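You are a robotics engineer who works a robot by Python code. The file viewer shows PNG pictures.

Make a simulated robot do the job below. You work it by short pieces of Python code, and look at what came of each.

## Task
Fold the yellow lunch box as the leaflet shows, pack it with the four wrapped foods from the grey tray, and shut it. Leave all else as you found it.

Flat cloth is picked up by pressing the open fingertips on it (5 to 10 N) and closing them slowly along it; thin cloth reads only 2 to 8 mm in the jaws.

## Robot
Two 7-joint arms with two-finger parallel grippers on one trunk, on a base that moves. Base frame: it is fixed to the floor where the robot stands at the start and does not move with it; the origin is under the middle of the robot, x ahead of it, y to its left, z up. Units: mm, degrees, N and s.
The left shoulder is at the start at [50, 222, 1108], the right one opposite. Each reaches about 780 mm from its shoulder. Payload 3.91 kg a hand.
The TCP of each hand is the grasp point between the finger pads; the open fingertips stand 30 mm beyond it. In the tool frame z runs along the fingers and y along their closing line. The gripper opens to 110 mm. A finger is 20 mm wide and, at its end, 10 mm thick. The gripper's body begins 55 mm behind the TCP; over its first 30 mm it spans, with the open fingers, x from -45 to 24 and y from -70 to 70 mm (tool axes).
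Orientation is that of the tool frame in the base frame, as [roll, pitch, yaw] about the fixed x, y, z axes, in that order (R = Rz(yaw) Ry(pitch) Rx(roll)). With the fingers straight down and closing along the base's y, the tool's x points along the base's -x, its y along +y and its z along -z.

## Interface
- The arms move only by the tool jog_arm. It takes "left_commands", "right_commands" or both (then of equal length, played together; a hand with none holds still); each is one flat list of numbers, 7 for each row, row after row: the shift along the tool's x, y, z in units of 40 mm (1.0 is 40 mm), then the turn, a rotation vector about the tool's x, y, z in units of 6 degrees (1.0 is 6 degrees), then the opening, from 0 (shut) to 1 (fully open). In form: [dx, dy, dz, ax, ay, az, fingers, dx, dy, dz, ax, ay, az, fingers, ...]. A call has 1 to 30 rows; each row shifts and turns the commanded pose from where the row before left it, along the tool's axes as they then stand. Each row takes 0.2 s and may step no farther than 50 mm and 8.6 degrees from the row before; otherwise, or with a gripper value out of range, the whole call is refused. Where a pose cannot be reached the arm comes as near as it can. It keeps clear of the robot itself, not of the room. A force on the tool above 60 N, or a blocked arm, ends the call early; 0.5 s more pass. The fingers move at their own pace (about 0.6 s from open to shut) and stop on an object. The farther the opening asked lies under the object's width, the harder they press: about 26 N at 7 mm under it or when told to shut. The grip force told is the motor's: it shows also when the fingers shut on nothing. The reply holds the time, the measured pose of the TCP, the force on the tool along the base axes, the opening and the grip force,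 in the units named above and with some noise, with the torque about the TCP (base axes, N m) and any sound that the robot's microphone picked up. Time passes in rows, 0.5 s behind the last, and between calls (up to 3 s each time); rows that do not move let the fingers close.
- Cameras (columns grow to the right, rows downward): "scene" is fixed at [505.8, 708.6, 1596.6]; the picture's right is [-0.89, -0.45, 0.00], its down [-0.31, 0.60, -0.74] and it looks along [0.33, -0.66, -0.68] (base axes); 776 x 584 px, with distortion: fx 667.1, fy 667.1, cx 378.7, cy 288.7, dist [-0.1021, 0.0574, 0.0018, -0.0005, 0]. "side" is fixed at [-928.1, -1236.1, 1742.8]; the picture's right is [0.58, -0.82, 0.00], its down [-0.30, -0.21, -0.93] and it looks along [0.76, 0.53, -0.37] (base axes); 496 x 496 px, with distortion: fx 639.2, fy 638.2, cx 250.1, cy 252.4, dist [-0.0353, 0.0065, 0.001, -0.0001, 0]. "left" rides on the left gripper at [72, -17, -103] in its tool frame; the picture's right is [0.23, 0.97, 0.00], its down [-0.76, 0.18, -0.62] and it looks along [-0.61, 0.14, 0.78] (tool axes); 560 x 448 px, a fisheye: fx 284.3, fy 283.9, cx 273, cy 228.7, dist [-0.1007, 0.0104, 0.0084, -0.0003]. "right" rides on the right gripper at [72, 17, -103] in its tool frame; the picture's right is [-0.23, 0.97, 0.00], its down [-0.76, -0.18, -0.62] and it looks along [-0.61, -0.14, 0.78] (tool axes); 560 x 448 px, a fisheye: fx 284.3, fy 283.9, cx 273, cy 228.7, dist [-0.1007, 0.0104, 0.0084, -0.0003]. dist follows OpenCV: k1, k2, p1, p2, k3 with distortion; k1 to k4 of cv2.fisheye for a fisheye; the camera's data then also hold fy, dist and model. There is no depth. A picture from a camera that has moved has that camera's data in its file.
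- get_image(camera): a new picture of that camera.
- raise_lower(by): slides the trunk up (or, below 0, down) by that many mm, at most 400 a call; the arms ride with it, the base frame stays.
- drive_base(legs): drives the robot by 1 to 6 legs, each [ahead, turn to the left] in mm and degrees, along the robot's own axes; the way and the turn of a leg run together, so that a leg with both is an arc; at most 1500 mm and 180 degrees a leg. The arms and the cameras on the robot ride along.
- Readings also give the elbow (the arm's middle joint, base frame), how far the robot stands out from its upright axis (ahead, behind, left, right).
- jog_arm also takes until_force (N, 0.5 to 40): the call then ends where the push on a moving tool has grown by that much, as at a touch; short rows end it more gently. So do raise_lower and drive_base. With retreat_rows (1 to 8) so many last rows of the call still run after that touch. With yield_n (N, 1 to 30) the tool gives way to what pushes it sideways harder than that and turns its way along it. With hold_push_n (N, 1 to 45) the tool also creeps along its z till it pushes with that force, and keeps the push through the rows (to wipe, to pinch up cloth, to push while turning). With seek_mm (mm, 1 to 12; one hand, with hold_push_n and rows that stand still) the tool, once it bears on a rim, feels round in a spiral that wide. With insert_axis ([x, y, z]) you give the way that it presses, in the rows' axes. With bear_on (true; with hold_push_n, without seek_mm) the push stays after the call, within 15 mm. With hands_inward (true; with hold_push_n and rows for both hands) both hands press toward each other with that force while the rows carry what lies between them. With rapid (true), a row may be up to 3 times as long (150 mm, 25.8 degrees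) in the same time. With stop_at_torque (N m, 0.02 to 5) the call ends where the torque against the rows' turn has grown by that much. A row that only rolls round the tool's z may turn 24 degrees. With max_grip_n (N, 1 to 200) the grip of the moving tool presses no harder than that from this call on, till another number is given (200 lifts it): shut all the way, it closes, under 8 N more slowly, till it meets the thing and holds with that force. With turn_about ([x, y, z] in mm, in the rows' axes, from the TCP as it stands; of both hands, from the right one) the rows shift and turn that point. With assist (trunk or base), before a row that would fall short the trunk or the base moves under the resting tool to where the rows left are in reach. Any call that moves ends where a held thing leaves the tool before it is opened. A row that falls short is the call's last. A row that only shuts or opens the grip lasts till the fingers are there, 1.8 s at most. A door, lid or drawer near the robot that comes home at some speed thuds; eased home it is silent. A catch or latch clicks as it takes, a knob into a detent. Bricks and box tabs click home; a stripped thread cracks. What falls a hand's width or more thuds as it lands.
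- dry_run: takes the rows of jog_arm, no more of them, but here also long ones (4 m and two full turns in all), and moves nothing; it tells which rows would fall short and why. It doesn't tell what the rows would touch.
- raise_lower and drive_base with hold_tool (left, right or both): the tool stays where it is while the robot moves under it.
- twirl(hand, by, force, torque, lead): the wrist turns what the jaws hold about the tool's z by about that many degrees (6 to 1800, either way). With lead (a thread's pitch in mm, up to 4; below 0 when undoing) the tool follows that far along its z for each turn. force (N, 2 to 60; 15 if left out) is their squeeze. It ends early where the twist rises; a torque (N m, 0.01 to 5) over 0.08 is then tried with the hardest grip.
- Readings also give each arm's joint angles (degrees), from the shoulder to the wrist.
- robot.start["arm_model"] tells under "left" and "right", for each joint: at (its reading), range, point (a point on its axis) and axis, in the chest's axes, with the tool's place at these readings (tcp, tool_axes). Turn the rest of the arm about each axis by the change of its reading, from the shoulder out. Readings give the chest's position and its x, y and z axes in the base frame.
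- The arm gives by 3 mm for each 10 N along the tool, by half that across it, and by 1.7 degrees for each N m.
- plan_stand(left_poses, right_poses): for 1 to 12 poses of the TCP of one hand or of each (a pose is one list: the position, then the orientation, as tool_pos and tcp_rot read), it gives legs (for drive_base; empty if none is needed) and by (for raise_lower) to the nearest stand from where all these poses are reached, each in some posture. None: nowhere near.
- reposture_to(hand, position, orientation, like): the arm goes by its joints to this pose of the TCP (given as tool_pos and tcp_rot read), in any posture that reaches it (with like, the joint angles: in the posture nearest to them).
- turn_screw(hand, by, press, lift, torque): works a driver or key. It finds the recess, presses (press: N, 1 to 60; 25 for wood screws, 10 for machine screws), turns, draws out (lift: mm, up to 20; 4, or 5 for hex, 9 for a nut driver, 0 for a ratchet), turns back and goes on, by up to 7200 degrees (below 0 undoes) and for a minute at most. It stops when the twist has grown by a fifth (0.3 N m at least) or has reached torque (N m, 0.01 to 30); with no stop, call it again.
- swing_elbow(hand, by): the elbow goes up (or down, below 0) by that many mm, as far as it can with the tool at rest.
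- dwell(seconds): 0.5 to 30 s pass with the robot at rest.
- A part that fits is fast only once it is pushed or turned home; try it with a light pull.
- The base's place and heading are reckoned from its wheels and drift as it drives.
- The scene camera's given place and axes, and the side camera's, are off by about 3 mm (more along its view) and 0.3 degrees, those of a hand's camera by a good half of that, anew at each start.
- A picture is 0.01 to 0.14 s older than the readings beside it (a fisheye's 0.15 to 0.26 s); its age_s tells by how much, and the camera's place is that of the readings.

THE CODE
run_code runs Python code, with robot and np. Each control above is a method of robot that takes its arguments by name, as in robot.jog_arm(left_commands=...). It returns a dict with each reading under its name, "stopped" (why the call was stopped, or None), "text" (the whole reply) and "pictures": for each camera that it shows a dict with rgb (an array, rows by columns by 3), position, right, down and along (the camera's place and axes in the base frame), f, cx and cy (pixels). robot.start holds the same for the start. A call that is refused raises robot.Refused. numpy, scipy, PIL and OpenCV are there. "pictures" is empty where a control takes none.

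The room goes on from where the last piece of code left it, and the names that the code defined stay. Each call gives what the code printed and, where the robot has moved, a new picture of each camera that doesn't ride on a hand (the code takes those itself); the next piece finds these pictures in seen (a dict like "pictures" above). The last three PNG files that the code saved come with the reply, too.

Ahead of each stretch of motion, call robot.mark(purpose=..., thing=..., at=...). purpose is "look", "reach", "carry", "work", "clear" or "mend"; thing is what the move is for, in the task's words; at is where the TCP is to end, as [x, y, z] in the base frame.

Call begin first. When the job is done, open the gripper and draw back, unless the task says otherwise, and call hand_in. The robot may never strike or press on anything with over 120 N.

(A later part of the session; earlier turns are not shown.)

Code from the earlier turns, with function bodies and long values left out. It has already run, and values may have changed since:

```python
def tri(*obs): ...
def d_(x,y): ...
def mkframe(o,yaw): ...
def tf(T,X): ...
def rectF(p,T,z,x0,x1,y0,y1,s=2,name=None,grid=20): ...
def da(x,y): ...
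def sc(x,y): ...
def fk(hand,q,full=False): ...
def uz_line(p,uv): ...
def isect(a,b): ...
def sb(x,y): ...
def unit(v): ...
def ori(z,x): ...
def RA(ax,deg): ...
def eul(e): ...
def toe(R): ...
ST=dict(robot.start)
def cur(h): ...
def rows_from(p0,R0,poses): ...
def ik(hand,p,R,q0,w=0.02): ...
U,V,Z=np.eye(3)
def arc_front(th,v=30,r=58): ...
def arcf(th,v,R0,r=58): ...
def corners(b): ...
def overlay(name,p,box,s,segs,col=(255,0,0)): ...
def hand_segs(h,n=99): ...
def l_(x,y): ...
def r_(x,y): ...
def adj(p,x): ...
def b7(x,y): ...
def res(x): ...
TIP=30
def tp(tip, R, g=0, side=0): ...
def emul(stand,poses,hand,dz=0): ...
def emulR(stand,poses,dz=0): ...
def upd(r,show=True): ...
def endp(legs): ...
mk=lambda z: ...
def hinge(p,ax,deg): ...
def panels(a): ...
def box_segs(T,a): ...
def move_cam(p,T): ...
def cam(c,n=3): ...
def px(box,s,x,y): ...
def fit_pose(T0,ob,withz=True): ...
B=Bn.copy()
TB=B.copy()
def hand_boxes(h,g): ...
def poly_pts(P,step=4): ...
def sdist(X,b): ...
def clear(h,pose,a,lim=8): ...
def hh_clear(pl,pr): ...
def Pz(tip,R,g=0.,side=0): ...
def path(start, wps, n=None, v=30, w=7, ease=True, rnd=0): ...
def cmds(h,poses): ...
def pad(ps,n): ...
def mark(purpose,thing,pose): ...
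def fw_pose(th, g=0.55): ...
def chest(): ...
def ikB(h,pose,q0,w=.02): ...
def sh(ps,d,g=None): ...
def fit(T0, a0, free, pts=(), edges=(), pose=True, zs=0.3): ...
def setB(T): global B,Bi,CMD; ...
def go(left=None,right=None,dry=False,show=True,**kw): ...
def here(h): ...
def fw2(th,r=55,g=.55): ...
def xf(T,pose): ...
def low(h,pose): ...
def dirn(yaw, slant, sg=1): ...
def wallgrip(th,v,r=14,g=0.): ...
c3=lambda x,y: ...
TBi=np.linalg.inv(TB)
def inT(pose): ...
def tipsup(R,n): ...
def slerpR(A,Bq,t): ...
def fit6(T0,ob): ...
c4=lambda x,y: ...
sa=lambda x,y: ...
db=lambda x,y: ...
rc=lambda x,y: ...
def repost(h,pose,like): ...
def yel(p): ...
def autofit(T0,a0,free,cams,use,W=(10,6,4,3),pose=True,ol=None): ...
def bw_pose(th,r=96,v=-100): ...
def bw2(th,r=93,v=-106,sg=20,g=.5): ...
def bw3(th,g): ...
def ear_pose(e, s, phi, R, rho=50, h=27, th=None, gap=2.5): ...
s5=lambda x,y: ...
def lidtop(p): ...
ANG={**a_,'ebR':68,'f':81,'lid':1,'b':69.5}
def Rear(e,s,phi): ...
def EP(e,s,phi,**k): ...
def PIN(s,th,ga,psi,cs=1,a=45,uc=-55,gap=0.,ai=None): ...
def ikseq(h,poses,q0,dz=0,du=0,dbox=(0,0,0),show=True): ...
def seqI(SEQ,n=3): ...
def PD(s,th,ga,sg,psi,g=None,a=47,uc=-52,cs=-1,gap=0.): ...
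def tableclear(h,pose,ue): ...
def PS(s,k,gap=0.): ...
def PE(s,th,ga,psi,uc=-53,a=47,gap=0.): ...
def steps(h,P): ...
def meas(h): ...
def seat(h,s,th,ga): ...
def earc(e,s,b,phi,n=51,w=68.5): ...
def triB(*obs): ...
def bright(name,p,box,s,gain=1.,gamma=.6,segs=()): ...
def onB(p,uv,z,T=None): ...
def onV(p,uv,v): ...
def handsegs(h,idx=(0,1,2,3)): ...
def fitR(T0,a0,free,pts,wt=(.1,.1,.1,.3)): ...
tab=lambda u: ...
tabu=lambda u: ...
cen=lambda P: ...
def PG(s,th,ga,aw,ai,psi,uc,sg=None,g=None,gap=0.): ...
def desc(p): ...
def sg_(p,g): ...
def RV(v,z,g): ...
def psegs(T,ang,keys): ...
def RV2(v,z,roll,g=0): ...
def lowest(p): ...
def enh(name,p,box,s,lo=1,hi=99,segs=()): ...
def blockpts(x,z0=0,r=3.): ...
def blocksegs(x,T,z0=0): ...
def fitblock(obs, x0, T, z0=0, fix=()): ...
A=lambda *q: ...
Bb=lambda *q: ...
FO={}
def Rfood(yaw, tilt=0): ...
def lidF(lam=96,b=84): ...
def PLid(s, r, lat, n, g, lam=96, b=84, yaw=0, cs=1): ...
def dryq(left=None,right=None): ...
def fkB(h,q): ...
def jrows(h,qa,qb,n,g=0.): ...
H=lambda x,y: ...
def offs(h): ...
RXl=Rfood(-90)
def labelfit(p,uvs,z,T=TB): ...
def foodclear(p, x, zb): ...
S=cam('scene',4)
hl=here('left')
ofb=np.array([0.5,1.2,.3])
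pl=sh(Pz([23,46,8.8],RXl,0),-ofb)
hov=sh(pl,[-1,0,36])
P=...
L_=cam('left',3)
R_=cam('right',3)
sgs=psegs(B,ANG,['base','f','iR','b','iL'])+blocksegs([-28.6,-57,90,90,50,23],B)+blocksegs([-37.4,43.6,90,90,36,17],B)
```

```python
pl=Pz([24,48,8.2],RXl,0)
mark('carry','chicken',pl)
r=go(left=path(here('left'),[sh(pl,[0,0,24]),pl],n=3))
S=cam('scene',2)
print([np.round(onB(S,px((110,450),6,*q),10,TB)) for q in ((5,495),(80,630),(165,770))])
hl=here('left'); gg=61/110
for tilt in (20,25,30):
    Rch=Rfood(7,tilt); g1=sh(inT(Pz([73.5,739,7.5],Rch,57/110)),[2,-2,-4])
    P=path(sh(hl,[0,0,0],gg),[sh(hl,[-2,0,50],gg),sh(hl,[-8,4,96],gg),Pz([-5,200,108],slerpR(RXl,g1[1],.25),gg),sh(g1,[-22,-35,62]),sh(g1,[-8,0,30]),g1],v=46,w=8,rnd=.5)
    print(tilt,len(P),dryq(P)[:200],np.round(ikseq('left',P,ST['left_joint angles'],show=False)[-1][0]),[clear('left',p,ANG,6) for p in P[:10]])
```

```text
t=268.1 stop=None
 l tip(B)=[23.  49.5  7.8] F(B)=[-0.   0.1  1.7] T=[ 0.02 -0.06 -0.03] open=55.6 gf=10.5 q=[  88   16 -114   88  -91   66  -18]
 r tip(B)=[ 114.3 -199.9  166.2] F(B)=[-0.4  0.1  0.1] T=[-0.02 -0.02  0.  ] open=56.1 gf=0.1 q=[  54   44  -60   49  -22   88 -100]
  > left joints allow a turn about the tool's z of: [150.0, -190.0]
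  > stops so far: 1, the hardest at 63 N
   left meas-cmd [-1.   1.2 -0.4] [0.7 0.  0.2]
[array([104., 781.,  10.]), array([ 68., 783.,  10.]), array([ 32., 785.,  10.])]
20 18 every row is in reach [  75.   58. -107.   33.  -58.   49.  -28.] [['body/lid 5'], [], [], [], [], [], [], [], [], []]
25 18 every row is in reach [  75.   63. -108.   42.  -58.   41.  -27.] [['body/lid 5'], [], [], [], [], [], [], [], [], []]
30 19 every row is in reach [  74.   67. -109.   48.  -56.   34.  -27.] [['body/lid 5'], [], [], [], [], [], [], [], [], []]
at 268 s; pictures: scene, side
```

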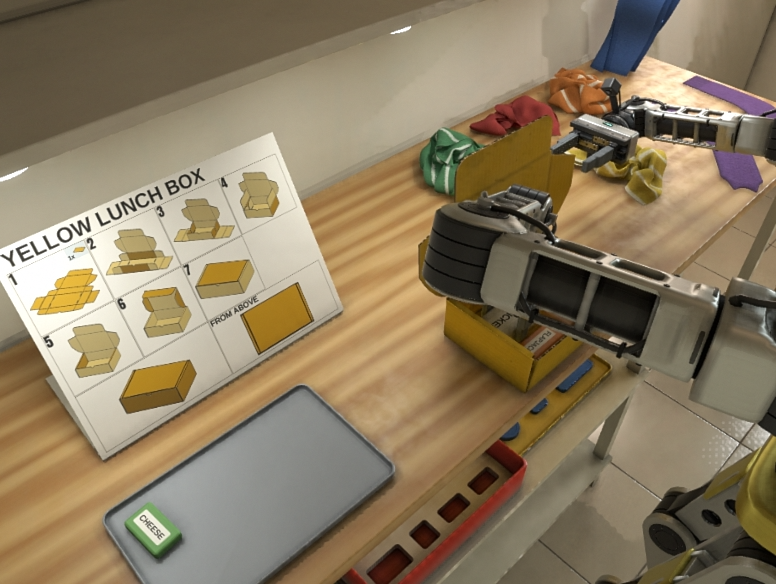

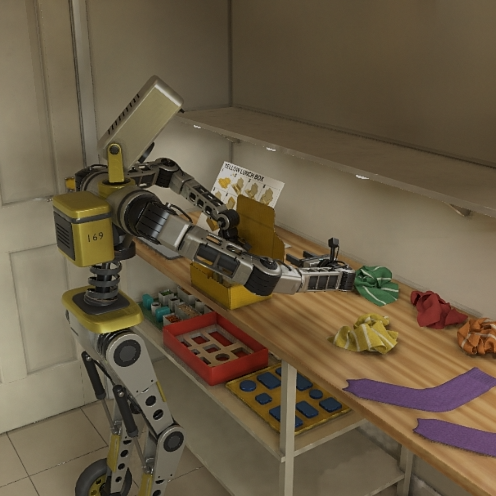

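```python
Rch=Rfood(7,25); g1=sh(inT(Pz([73.5,739,7.5],Rch,54/110)),[2,-2,-4])
hov=sh(g1,[-8,0,28])
P=path(sh(hl,[0,0,0],gg),[sh(hl,[-2,0,50],gg),sh(hl,[-8,4,96],gg),Pz([-5,200,108],slerpR(RXl,g1[1],.25),gg),sh(g1,[-22,-35,62],gg),sh(hov,[0,0,0],gg)],v=46,w=8,rnd=.5)
P=[(p,R,gg if i<8 else 54/110) for i,(p,R,g) in enumerate(P)]
mark('clear','chicken',sh(hl,[0,0,90]))
r=go(left=[sh(hl,[0,0,0],gg)],show=False)
mark('reach','cheese',g1)
r=go(left=P)
print(desc(xf(TBi@B,meas('left'))))
L_=cam('left',2); overlay('b.png',L_,(0,0,560,448),2,blocksegs([73.5,739,7,64.5,39.5,15.7],TB))
S=cam('scene',2); overlay('a.png',S,(410,100,670,410),3,blocksegs([23,49,90,110,55,29],B))
```

```text
left meas-cmd [ 0.8  1.8 -1.4] [0.3 0.4 0.1]
t=273.2 stop=None
 l tip(B)=[ 80.4 625.1  37.2] F(B)=[ 0.3 -0.3 -0.6] T=[-0.03  0.03 -0.02] open=53.9 gf=0.0 q=[  83   69 -113   51  -64   42  -20]
 r tip(B)=[ 114.5 -200.   166.1] F(B)=[-0.1  0.6  0.1] T=[-0.02  0.02  0.02] open=56.1 gf=0.1 q=[  54   43  -60   49  -21   88 -100]
  > left joints allow a turn about the tool's z of: [150.0, -200.0]
  > stops so far: 1, the hardest at 63 N
   left meas-cmd [-3.5  2.1  5.8] [0.5 0.2 0.3]
tip [ 63.9 739.4  37.2] z [ 0.42  0.06 -0.91] x [0.9  0.11 0.42] g 53.9
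at 273 s; pictures: scene, side, b.png, a.png
```

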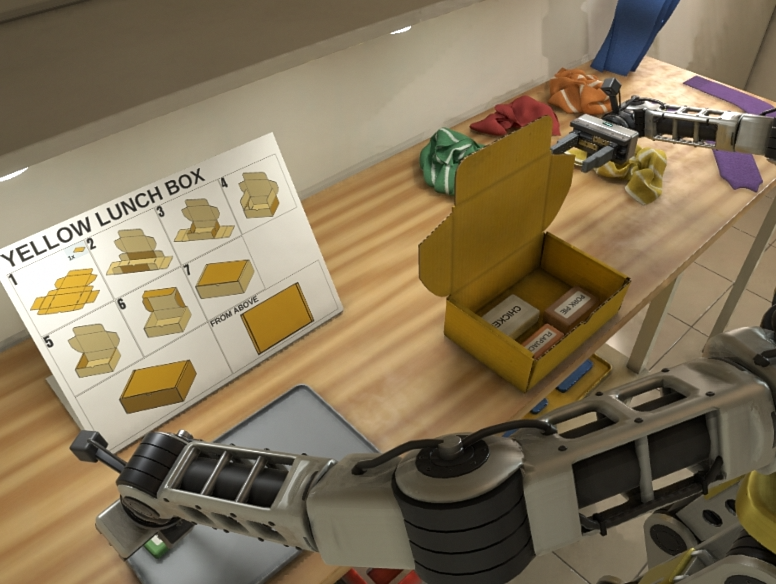

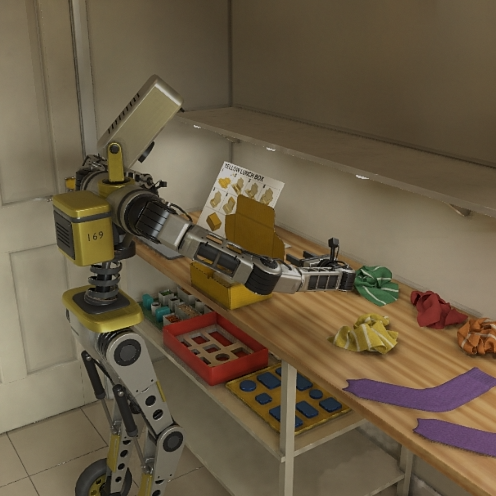

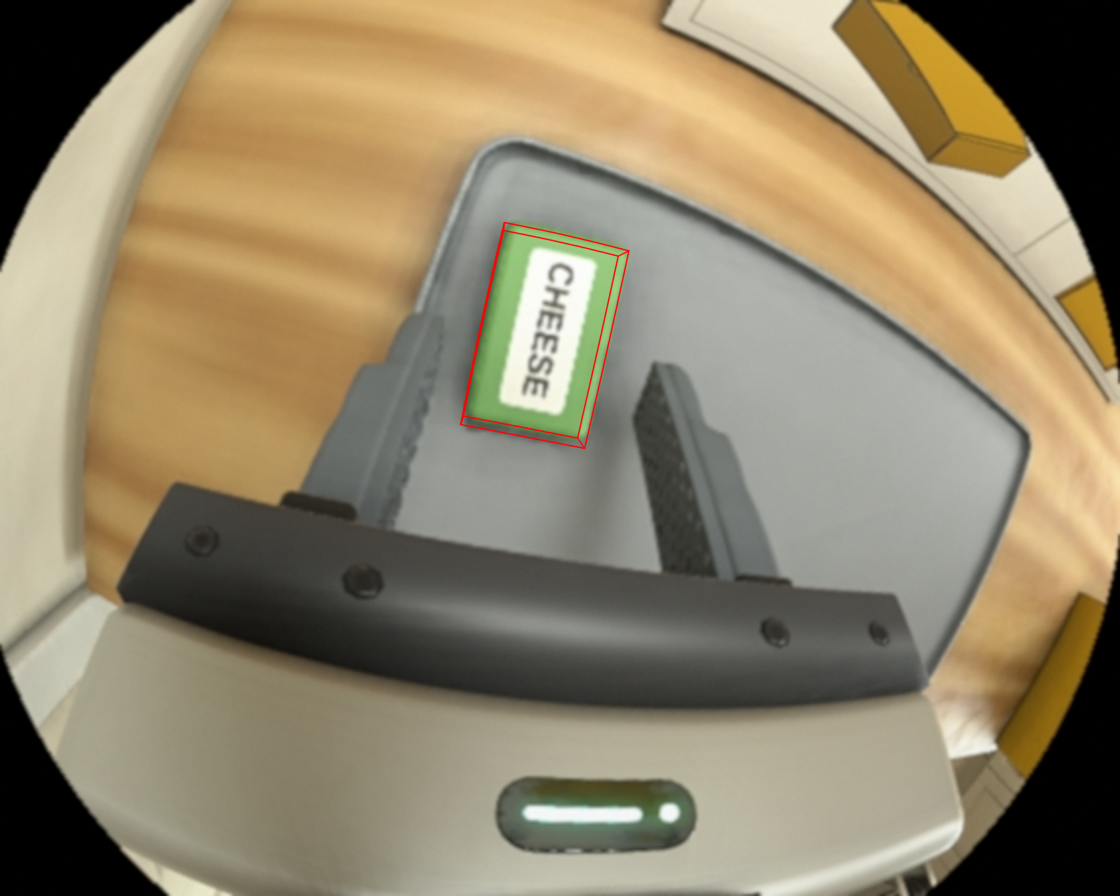

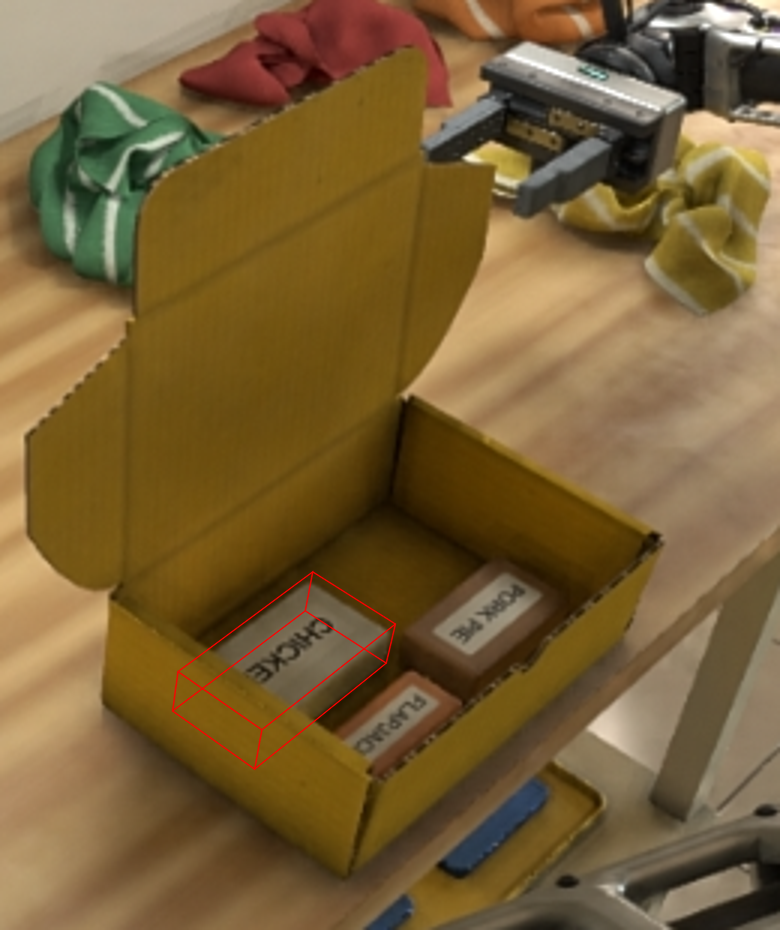

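```python
of=offs('left')
g1=sh(inT(Pz([75,739,7.2],Rch,54/110)),-of)
mark('reach','cheese',g1)
r=go(left=path(here('left'),[g1],n=3)+[sh(g1,[0,0,0],0.)],max_grip_n=12)
zt=meas('left')[0][2]+30*meas('left')[1][2,2]; print('tip z',zt)
assert 36<ST['left_opening']<43
hl=here('left'); Rpl=Rfood(0,25)
pl=sh(Pz([38,-52,zt+.3],Rpl,0),[0,-1,0])
P=path(hl,[sh(hl,[-14,-8,48]),Pz([15,230,108],slerpR(hl[1],Rpl,.8),0),Pz([15,-15,104],Rpl,0),sh(pl,[-9,0,66]),sh(pl,[-2,0,22]),pl],v=47,w=8,rnd=.6)
cl=[clear('left',sh(p,[0,0,0],40/110),ANG,9) for p in P]; t=dryq(P)
print(len(P),max(steps('left',P)),cl,t,hh_clear(pl,meas('right')))
print([np.round(p[0]+30*p[1][:,2]).tolist() for p in P[-10:]])
```

```text
t=275.3 stop=None
 l tip(B)=[ 92.9 625.6   5.6] F(B)=[ 0.2 -0.2 -0.1] T=[ 0.05 -0.01 -0.01] open=39.5 gf=10.1 q=[  76   63 -110   42  -58   40  -26]
 r tip(B)=[ 114.5 -199.9  166.1] F(B)=[0.2 0.2 0.4] T=[-0.01  0.01 -0.02] open=56.1 gf=0.0 q=[  54   43  -60   49  -21   88 -100]
  > left joints allow a turn about the tool's z of: [150.0, -210.0]
  > stops so far: 1, the hardest at 63 N
   left meas-cmd [-2.   2.6  4.2] [0.6 0.2 0.3]
tip z 5.6337030417702465
19 (46, np.float64(0.7)) [[], [], [], [], [], [], [], [], [], [], [], [], [], [], [], [], [], [], ['tip+/base 2', 'tip-/base 2', 'body/spR 6', 'body/iR 6']] every row is in reach (116, 'body', 'tip-')
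[[17.0, 237.0, 106.0], [15.0, 192.0, 107.0], [15.0, 146.0, 107.0], [15.0, 100.0, 106.0], [15.0, 54.0, 105.0], [15.0, 9.0, 104.0], [21.0, -31.0, 90.0], [31.0, -51.0, 55.0], [36.0, -53.0, 22.0], [38.0, -53.0, 6.0]]
at 275 s; pictures: scene, side
```

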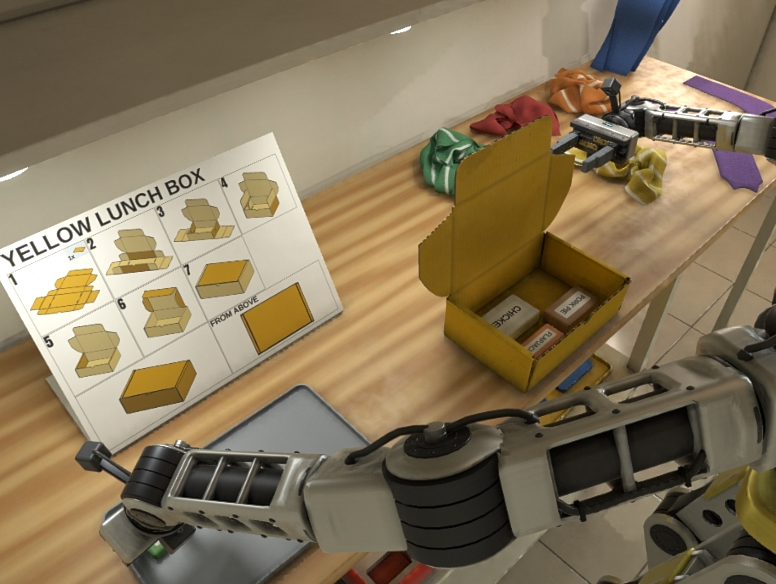

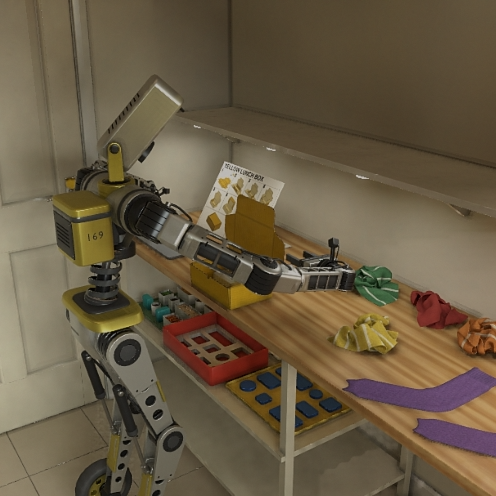

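```python
pl=Pz([40,-52,6.6],Rpl,0)
P=path(hl,[sh(hl,[-14,-8,48]),Pz([15,230,108],slerpR(hl[1],Rpl,.8),0),Pz([17,-15,104],Rpl,0),sh(pl,[-6,0,66]),sh(pl,[-1,0,24]),pl],v=47,w=8,rnd=.6)
cl=[clear('left',sh(p,[0,0,0],40/110),ANG,5) for p in P[:-1]]; assert not any(cl),cl
mark('carry','cheese',pl)
r=go(left=P)
L_=cam('left',2); overlay('b.png',L_,(0,0,560,448),2,psegs(B,ANG,['base','b','iR']))
```

```text
t=279.5 stop=None
 l tip(B)=[ 39.5 -50.4   4.2] F(B)=[ 0.1 -0.4  2.2] T=[ 0.04 -0.    0.02] open=39.5 gf=9.8 q=[  82    1 -114   89 -125   69  101]
 r tip(B)=[ 114.4 -200.   166.2] F(B)=[-0.2 -0.3 -0.6] T=[ 0.01  0.   -0.03] open=56.1 gf=0.2 q=[  54   43  -60   48  -21   88 -100]
  > left joints allow a turn about the tool's z of: [280.0, -100.0]
  > stops so far: 1, the hardest at 63 N
   left meas-cmd [-0.5  1.1 -2.4] [ 0.7 -0.1  0.4]
at 279 s; pictures: scene, side, b.png
```

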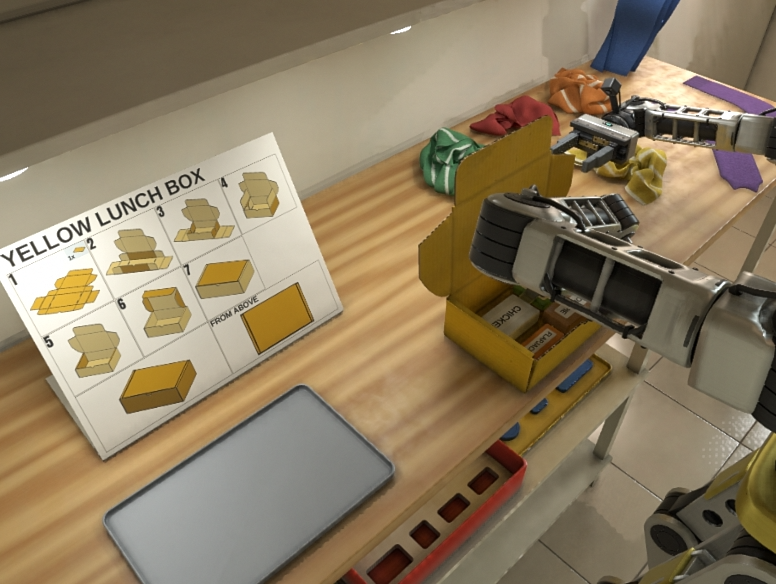

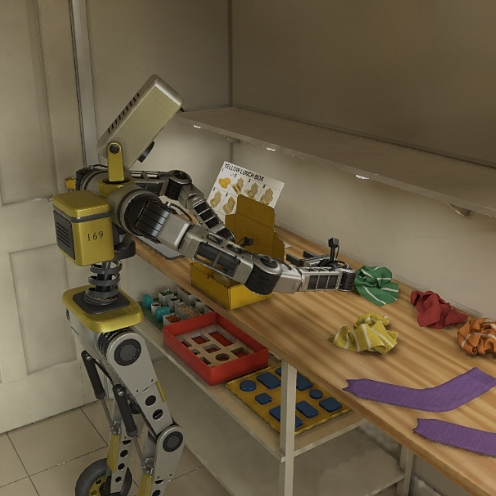

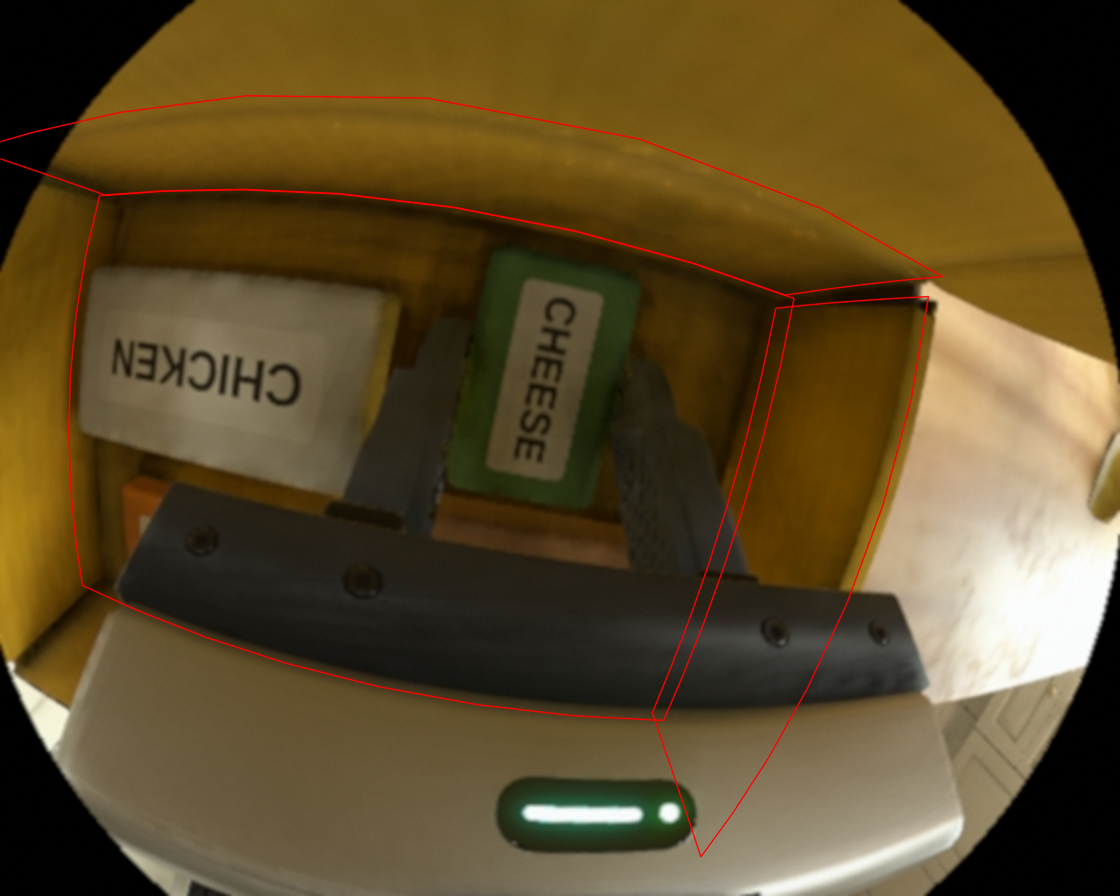

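```python
LAM0,B0=93.7,86.5
def angs(lam=LAM0,b=B0,**k): return dict(ANG,b=b,lid=180-b-lam,**k)
def Rsw(de,r=113,rho=44,lam=LAM0):
    # right hand, front finger drives the flap; returns pose
    d=np.radians(de); lat=rho*np.cos(d)+1.5*np.sin(d); n=rho*np.sin(d)-1.5*np.cos(d)
    if de<=90: pad=n-10*min(1,(100-de)/30) ; g=54
    else: pad=n; g=min(54,pad+2)
    return PLid(-1,r,lat,pad-g/2,g,lam,B0)
hl=here('left'); g0=46/110
strL=PLid(1,105,32,0,34,LAM0,B0); appL=PLid(1,105,85,4,34,LAM0,B0)
st=sh(hl,[0,0,0],g0); up=sh(hl,[-16,6,98],g0)
for f,w in ((.62,[10,200,150]),(.5,[0,170,140]),(.7,[25,215,160])):
    PL=path(st,[sh(hl,[-5,0,45],g0),up,Pz(w,slerpR(hl[1],appL[1],f),g0),appL,strL],v=46,w=8.2,rnd=.5)
    print(f,len(PL),dryq(PL)[:250]); print('  ',[clear('left',p,angs(),10) for p in PL[1:]]); qs=ikseq('left',PL,ST['left_joint angles'],show=False); print('  ',[np.round(q).astype(int).tolist() for q,e in qs[::3]+[qs[-1]]])
```

```text
0.62 18 every row is in reach
   [[], [], [], [], [], [], [], [], [], [], [], [], [], [], [], [], []]
   [[85, 2, -112, 92, -122, 71, 100], [94, 18, -108, 114, -125, 70, 99], [94, 52, -116, 130, -145, 40, 81], [112, 72, -144, 121, -161, -9, 72], [103, 64, -140, 95, -159, -49, 63], [87, 45, -130, 60, -153, -84, 56], [87, 42, -129, 64, -152, -77, 55]]
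0.5 18 every row is in reach
   [[], [], [], [], [], [], [], [], [], [], [], [], [], [], [], [], []]
   [[85, 2, -112, 92, -122, 71, 100], [94, 19, -108, 115, -126, 70, 99], [95, 55, -117, 132, -145, 40, 80], [112, 72, -144, 121, -161, -9, 72], [101, 62, -137, 95, -158, -47, 63], [86, 45, -128, 60, -154, -83, 57], [86, 42, -127, 64, -153, -77, 56]]
0.7 18 every row is in reach
   [[], [], [], [], [], [], [], [], [], [], [], [], [], [], [], [], []]
   [[85, 2, -112, 92, -122, 71, 100], [94, 18, -108, 113, -125, 70, 98], [94, 50, -115, 128, -143, 41, 81], [114, 67, -144, 119, -161, -9, 76], [105, 65, -141, 94, -160, -51, 64], [87, 45, -130, 60, -153, -84, 56], [87, 42, -129, 64, -152, -77, 55]]
at 279 s; pictures: scene, side
```

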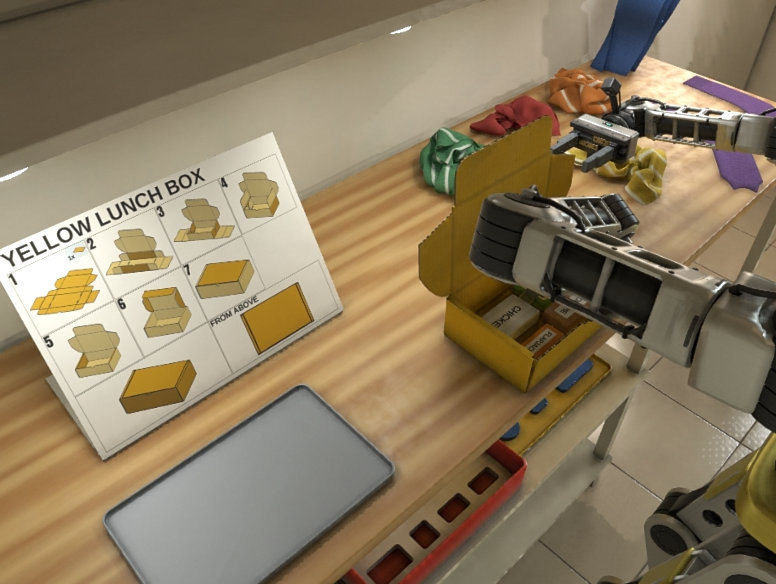

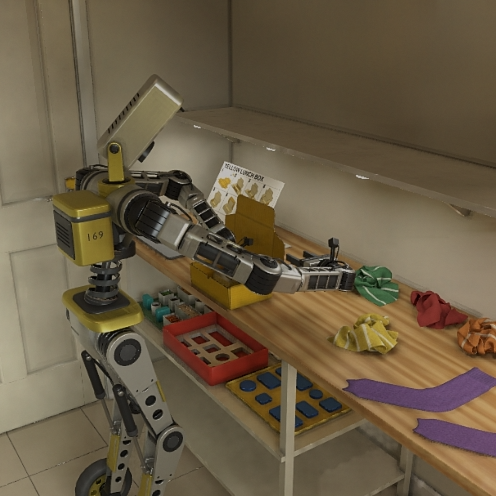

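```python
def Rhold(lam,g=15,yaw=0,b=B0): return PLid(-1,113,-38,-2+g/2,g,lam,b,yaw)
seqR=[Rsw(0),Rsw(45),Rsw(90),Rsw(130),Rhold(LAM0)]+[Rhold(l) for l in (80,65,50,35,25,18)]+[sh(Rhold(18),[0,-70,0]),sh(Rhold(18),[0,-120,60])]
qs=ikseq('right',seqR,ST['right_joint angles']); print(dryq(right=seqR))
def tuckpt(lam,tau,a,off,b=B0):
    Hh,er,en=lidF(lam,b); t=np.radians(tau); e=er*np.cos(t)+en*np.sin(t); m=er*np.sin(t)-en*np.cos(t)
    return Hh+155.5*er+a*e+off*m,m
RT=ori(dirn(0,12,-1),Z)
def Ltuck(lam,tau,a,gap=0,v=80,R=None):
    R=RT if R is None else R
    c,m=tuckpt(lam,tau,a,1.5+gap); s=10*(abs(m@R[:,0])+abs(m@R[:,1])); s=s-.25*(s-10)
    return Pz(c+s*m+v*V,R,0)
R0=strL[1]
def Llid(lam,lat,n,r=105,R=None):
    Hh,er,en=lidF(lam,B0); return Pz(Hh+r*er+n*en+V*(112.5+lat),R0 if R is None else R,0)
seqL=[up,Pz([10,200,150],slerpR(hl[1],appL[1],.62),g0),appL,strL,Llid(LAM0,-11,40),Llid(65,-11,40),Llid(35,-11,38),Ltuck(35,0,38,8,140),Ltuck(35,0,38),Ltuck(35,50,38),Ltuck(35,106,38),Ltuck(19,106,30),Pz([-48,80,131],RT),Pz([-55,80,83],RT),Pz([-55,140,150],RT)]
qs=ikseq('left',seqL,ST['left_joint angles']); print(dryq(left=[sh(p,[0,0,0],0.) for p in seqL]))
```

```text
[ 56  40 -61  52 -22  82 -97] 0
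   [ 51  46 -60  66 -21  74 -97] 0
   [ 49  48 -60  76 -21  67 -96] 0
   [ 49  46 -61  79 -22  62 -95] 0
   [ 50  44 -62  76 -22  62 -95] 0
   [  45   47  -58   84  -24   59 -108] 0
   [  39   49  -54   90  -27   57 -123] 0
   [  32   50  -51   94  -29   56 -139] 0
   [  25   50  -47   95  -31   57 -156] 0
   [  22   48  -45   94  -33   58 -168] 0
   [  13   41  -32   93  -45   64 -169] 0
   [   8   42  -19   88  -46   76 -169] 0
   [   7   51  -12   92  -39   80 -164] 0
every row is in reach
   [  93    5 -105  100 -115   78  100] 0
   [ 110   75 -144  113 -161  -24   66] 17
   [  86   45 -129   59 -154  -85   57] 0
   [  86   42 -127   64 -153  -77   56] 0
   [  89   46 -128   82 -153  -65   51] 0
   [  86   51 -129   90 -154  -61   44] 0
   [  78   50 -129   89 -154  -62   37] 0
   [ 109   65 -144  111 -161  -51   46] 26
   [ 110   60 -143  118 -160  -39   47] 0
   [ 104   61 -142  119 -160  -38   41] 0
   [  96   56 -139  111 -157  -41   36] 0
   [  88   55 -137  108 -156  -41   31] 0
   [  96   54 -138  107 -157  -43   38] 0
   [  86   51 -136  101 -155  -44   32] 0
   [ 102   62 -144  105 -161  -52   41] 11
every row is in reach
at 279 s; pictures: scene, side
```

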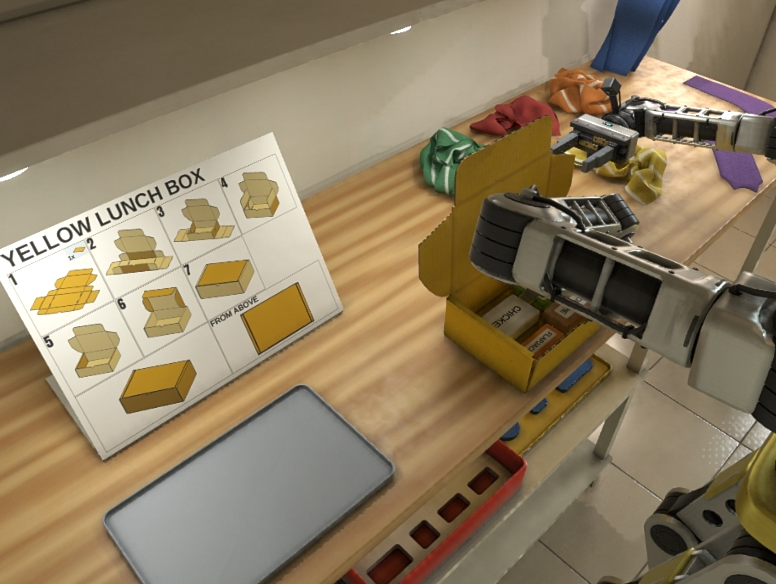

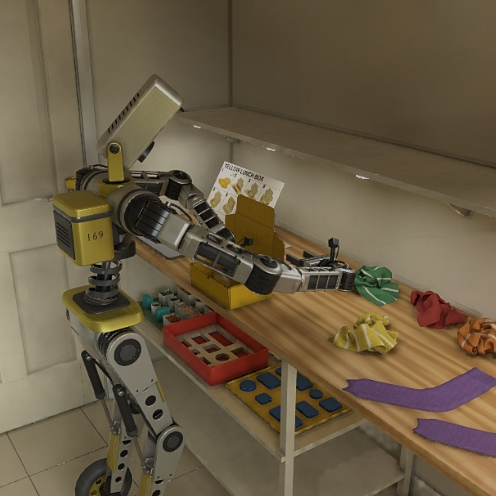

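```python
def armpts(h,q):
    pts=fk(h,np.array(q,float),True)[2]; return np.round(tf(TBi@chest(),pts[[3,5]]))
for q,e in ikseq('right',seqR,ST['right_joint angles'],show=False)[-5:]: print(armpts('right',q).tolist())
for zdir,xdir,w in (((.1,-.45,-.88),(.8,-.5,.35),[-5,170,125]),((.15,-.55,-.82),(.7,-.55,.45),[0,190,135]),((.1,-.6,-.8),(.6,-.6,.5),[15,205,140])):
    PL=path(st,[sh(hl,[-5,0,45],g0),(up[0],slerpR(hl[1],ori(zdir,xdir),.15),g0),Pz(w,ori(zdir,xdir),g0),appL,strL],v=46,w=8.2,rnd=.5)
    print(len(PL),dryq(PL)[:250]); print('  ',[clear('left',p,angs(),10) for p in PL[1:]]); qs=ikseq('left',PL,ST['left_joint angles'],show=False); print('  ',[np.round(q).astype(int).tolist() for q,e in qs[::3]+[qs[-1]]])
qs2=ikseq('left',seqL[3:],qs[-1][0]); print([armpts('left',q).tolist() for q,e in qs2[::3]])
```

```text
[[-272.0, -325.0, 191.0], [-29.0, -180.0, 132.0]]
[[-282.0, -321.0, 181.0], [-38.0, -180.0, 115.0]]
[[-303.0, -295.0, 148.0], [-43.0, -180.0, 102.0]]
[[-322.0, -304.0, 150.0], [-43.0, -250.0, 102.0]]
[[-328.0, -336.0, 182.0], [-43.0, -300.0, 162.0]]
20 every row is in reach
   [[], [], [], [], [], [], [], [], [], [], [], [], [], [], [], [], [], [], []]
   [[85, 2, -112, 92, -122, 71, 100], [94, 22, -106, 112, -114, 65, 83], [94, 55, -105, 118, -92, 53, 32], [85, 67, -98, 111, -67, 47, -14], [70, 67, -85, 97, -39, 48, -58], [59, 58, -74, 77, -19, 66, -90], [57, 47, -70, 63, -14, 77, -101], [57, 46, -70, 64, -14, 74, -101]]
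19 every row is in reach
   [[], [], [], [], [], [], [], [], [], [], [], [], [], [], [], [], [], []]
   [[85, 2, -112, 92, -122, 71, 100], [95, 24, -107, 114, -117, 63, 84], [96, 58, -108, 121, -94, 46, 28], [86, 71, -99, 109, -58, 46, -30], [70, 67, -86, 92, -29, 52, -73], [60, 54, -77, 68, -13, 74, -99], [59, 46, -75, 64, -11, 74, -103], [59, 46, -75, 64, -11, 74, -103]]
19 every row is in reach
   [[], [], [], [], [], [], [], [], [], [], [], [], [], [], [], [], [], []]
   [[85, 2, -112, 92, -122, 71, 100], [95, 24, -107, 113, -117, 62, 82], [95, 56, -107, 118, -92, 45, 23], [85, 69, -97, 103, -55, 53, -37], [70, 65, -86, 89, -30, 57, -74], [61, 54, -77, 67, -13, 75, -99], [59, 46, -75, 64, -11, 74, -103], [59, 46, -75, 64, -11, 74, -103]]
   [  59   46  -75   64  -11   74 -103] 0
   [  56   51  -75   81  -11   62 -103] 0
   [  49   56  -76   90  -10   58 -110] 0
   [  42   55  -76   89  -10   58 -117] 0
   [ 53  76 -73 113 -20  52 -98] 0
   [ 55  69 -76 118 -26  41 -93] 0
   [  50   69  -77  119  -25   39 -100] 0
   [  47   65  -78  111  -25   41 -104] 0
   [  42   63  -78  108  -24   42 -110] 0
   [  49   62  -77  107  -25   43 -103] 0
   [  43   59  -78  101  -24   44 -110] 0
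   [  48   71  -74  107  -21   53 -105] 0
[[[-196.0, 539.0, 262.0], [73.0, 479.0, 177.0]], [[-259.0, 570.0, 236.0], [-41.0, 436.0, 101.0]], [[-293.0, 608.0, 294.0], [-101.0, 409.0, 210.0]], [[-268.0, 591.0, 271.0], [-64.0, 409.0, 177.0]]]
at 279 s; pictures: scene, side
```

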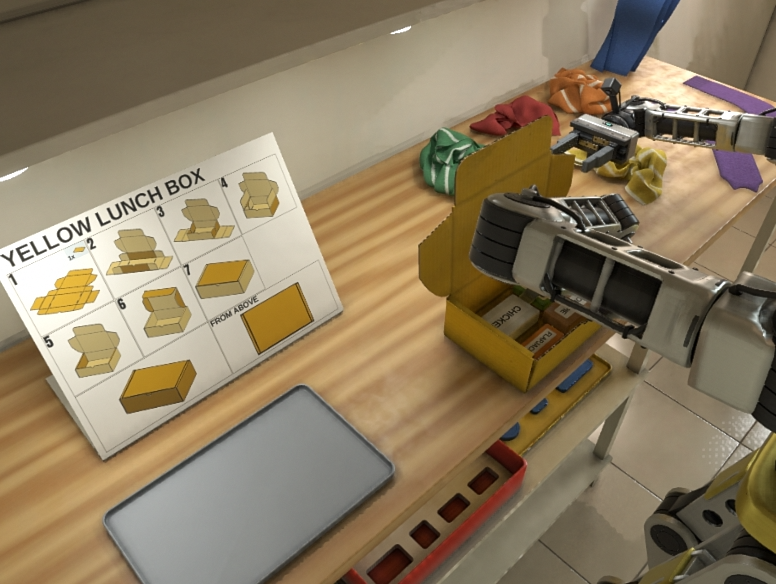

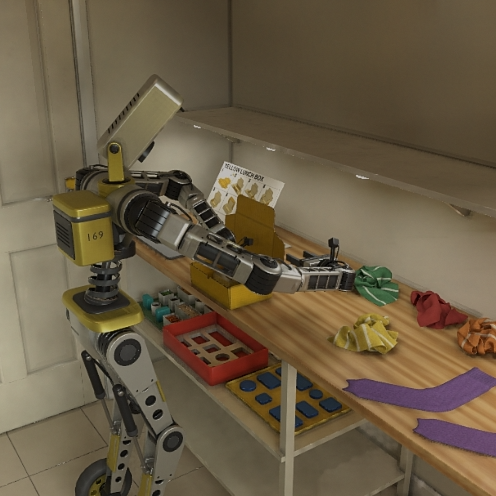

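```python
ofR=offs('right'); print(ofR)
hr=here('right'); pre=sh(PLid(-1,113,45,-43,56,LAM0,B0),-ofR)
PRr=path(hr,[sh(PLid(-1,110,82,-44,56,LAM0,B0),-ofR),pre],n=5)
PL=[(p,R,g0 if i<10 else 34/110) for i,(p,R,g) in enumerate(PL)]
PR=[hr]*(len(PL)-5)+PRr
print([clear('right',sh(p,ofR),angs(),8) for p in PRr])
mark('clear','cheese',up)
r=go(left=[st],show=False)
mark('reach','dust flaps of the lid',strL)
r=go(left=PL,right=PR)
S=cam('scene',3); L_=cam('left',3); R_=cam('right',3)
overlay('a.png',S,(380,100,680,410),3,[])
overlay('b.png',L_,(0,0,560,448),2,psegs(B,angs(),['lid','dL','t','sL']))
overlay('c.png',R_,(0,0,560,448),2,psegs(B,angs(),['lid','dR','t','sR']))
```

```text
[1.63 2.49 1.22]
[[], [], ['tip-/dR 6'], ['tip-/dR 5'], ['tip-/dR 5', 'fin-/dR 7']]
   left meas-cmd [ 1.6  2.4 -2. ] [ 0.7 -0.1  0.3]
t=284.3 stop=None
 l tip(B)=[ 87.2 146.1 175.9] F(B)=[ 0.3 -0.4  1. ] T=[0.   0.02 0.  ] open=34.4 gf=0.1 q=[  62   48  -80   66   -7   73 -105]
 r tip(B)=[ 133.1 -158.8  179.4] F(B)=[0.6 0.  0.9] T=[-0.02 -0.03  0.01] open=56.1 gf=0.0 q=[ 57  39 -60  50 -23  83 -97]
  > left joints allow a turn about the tool's z of: [80.0, -300.0]
  > right joints allow a turn about the tool's z of: [290.0, -80.0]
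  > stops so far: 1, the hardest at 63 N
   left meas-cmd [-2.7  1.6 -0.5] [0.4 0.1 0.3]
   right meas-cmd [ 1.5  1.2 -1. ] [-0.4  0.2 -0.1]
at 284 s; pictures: scene, side, a.png, b.png, c.png
```

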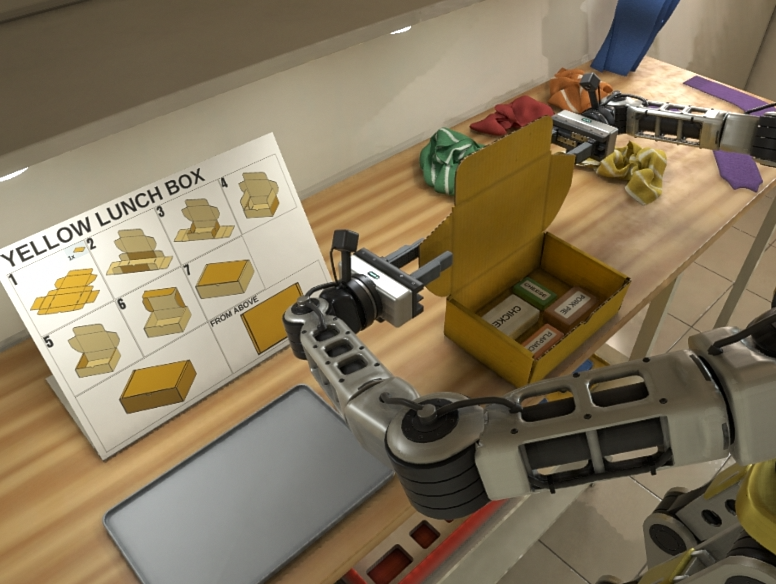

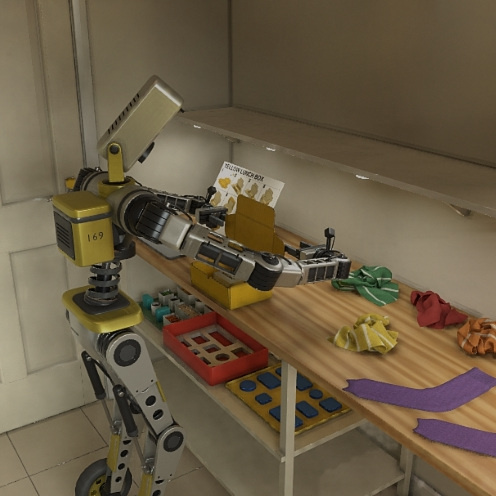

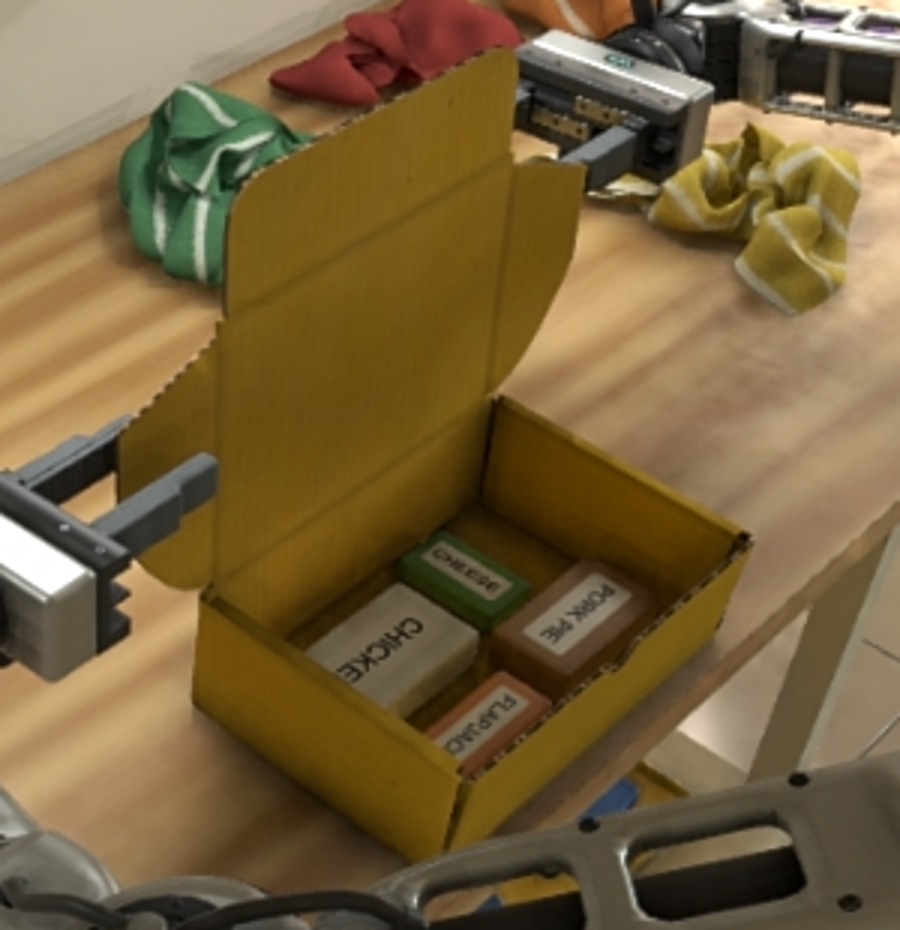

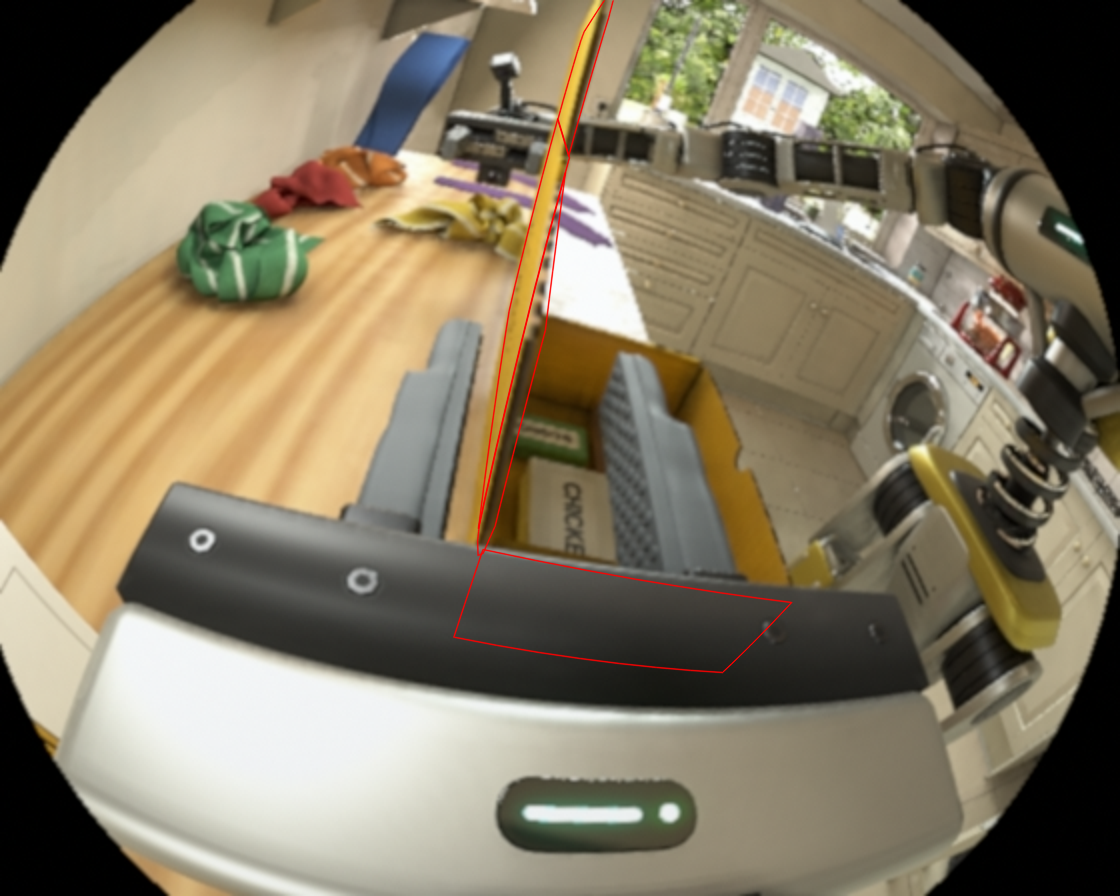

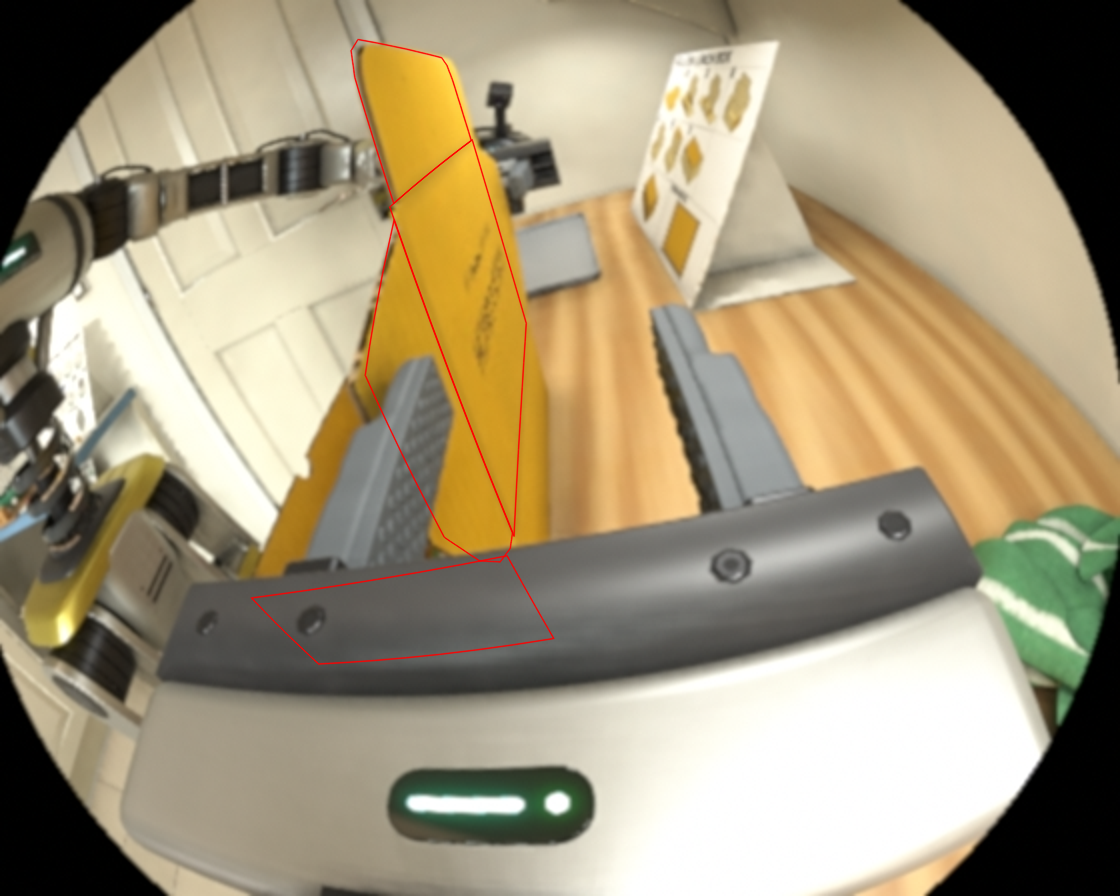

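```python
ofR=offs('right'); hl=here('left'); hr=here('right')
def Rsw(de,r=113,rho=43,lam=LAM0,rear=-3.):
    d=np.radians(de); lat=rho*np.cos(d)+1.5*np.sin(d); n=rho*np.sin(d)-1.5*np.cos(d)
    pad=n-10*np.clip((100-de)/30,0,1); g=56 if de<=90 else min(56,pad-rear)
    return PLid(-1,r,lat,pad-g/2,g,lam,B0)
SW=[Rsw(d) for d in (6,22,38,54,70,86,101,116,130,143,154)]+[Rhold(LAM0),Rhold(LAM0)]
gs=[56/110]+[p[2] for p in SW[:-1]]
SW=[(p-ofR,R,g) for (p,R,_),g in zip(SW,gs)]
print(np.round(np.array(gs)*110,1),steps('right',SW))
pinL=sh(hl,[3.5,-2,0])
PL=[pinL,sh(pinL,[0,0,0],0.)]
mark('work','right dust flap',SW[-1])
r=go(left=PL,right=[hr,hr]+SW)
S=cam('scene',3); L_=cam('left',3); R_=cam('right',3)
overlay('a.png',S,(380,100,680,410),3,psegs(B,angs(dR=162),['lid','dR','t']))
overlay('b.png',L_,(0,0,560,448),2,psegs(B,angs(dR=162),['lid','dL','t','sL']))
overlay('c.png',R_,(0,0,560,448),2,psegs(B,angs(dR=162),['lid','dR','t','sR']))
```

```text
[56.  56.  56.  56.  56.  56.  56.  45.5 42.3 36.9 30.1 23.2 15. ] [(9, np.float64(0.0)), (12, np.float64(0.0)), (12, np.float64(0.0)), (12, np.float64(0.0)), (12, np.float64(0.0)), (14, np.float64(0.0)), (15, np.float64(0.0)), (11, np.float64(0.0)), (9, np.float64(0.0)), (8, np.float64(0.0)), (6, np.float64(0.0)), (3, np.float64(0.0)), (0, np.float64(0.0))]
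t=288.8 stop=None
 l tip(B)=[ 92.  147.9 176.2] F(B)=[2.3 7.7 0.5] T=[-0.    0.06  0.01] open=2.2 gf=13.7 q=[  62   47  -80   65   -8   73 -105]
 r tip(B)=[ 84.5 -78.1 184.9] F(B)=[-3.3 -9.3  2. ] T=[-0.08  0.05  0.33] open=15.4 gf=0.1 q=[ 50  44 -60  76 -24  63 -93]
  > left joints allow a turn about the tool's z of: [80.0, -300.0]
  > right joints allow a turn about the tool's z of: [300.0, -90.0]
  > stops so far: 1, the hardest at 63 N
   left meas-cmd [-1.6  5.4 -0.2] [0.5 0.1 0.7]
   right meas-cmd [ 1.5 -2.4 -0.7] [-0.6  0.6  0.5]
at 289 s; pictures: scene, side, a.png, b.png, c.png
```

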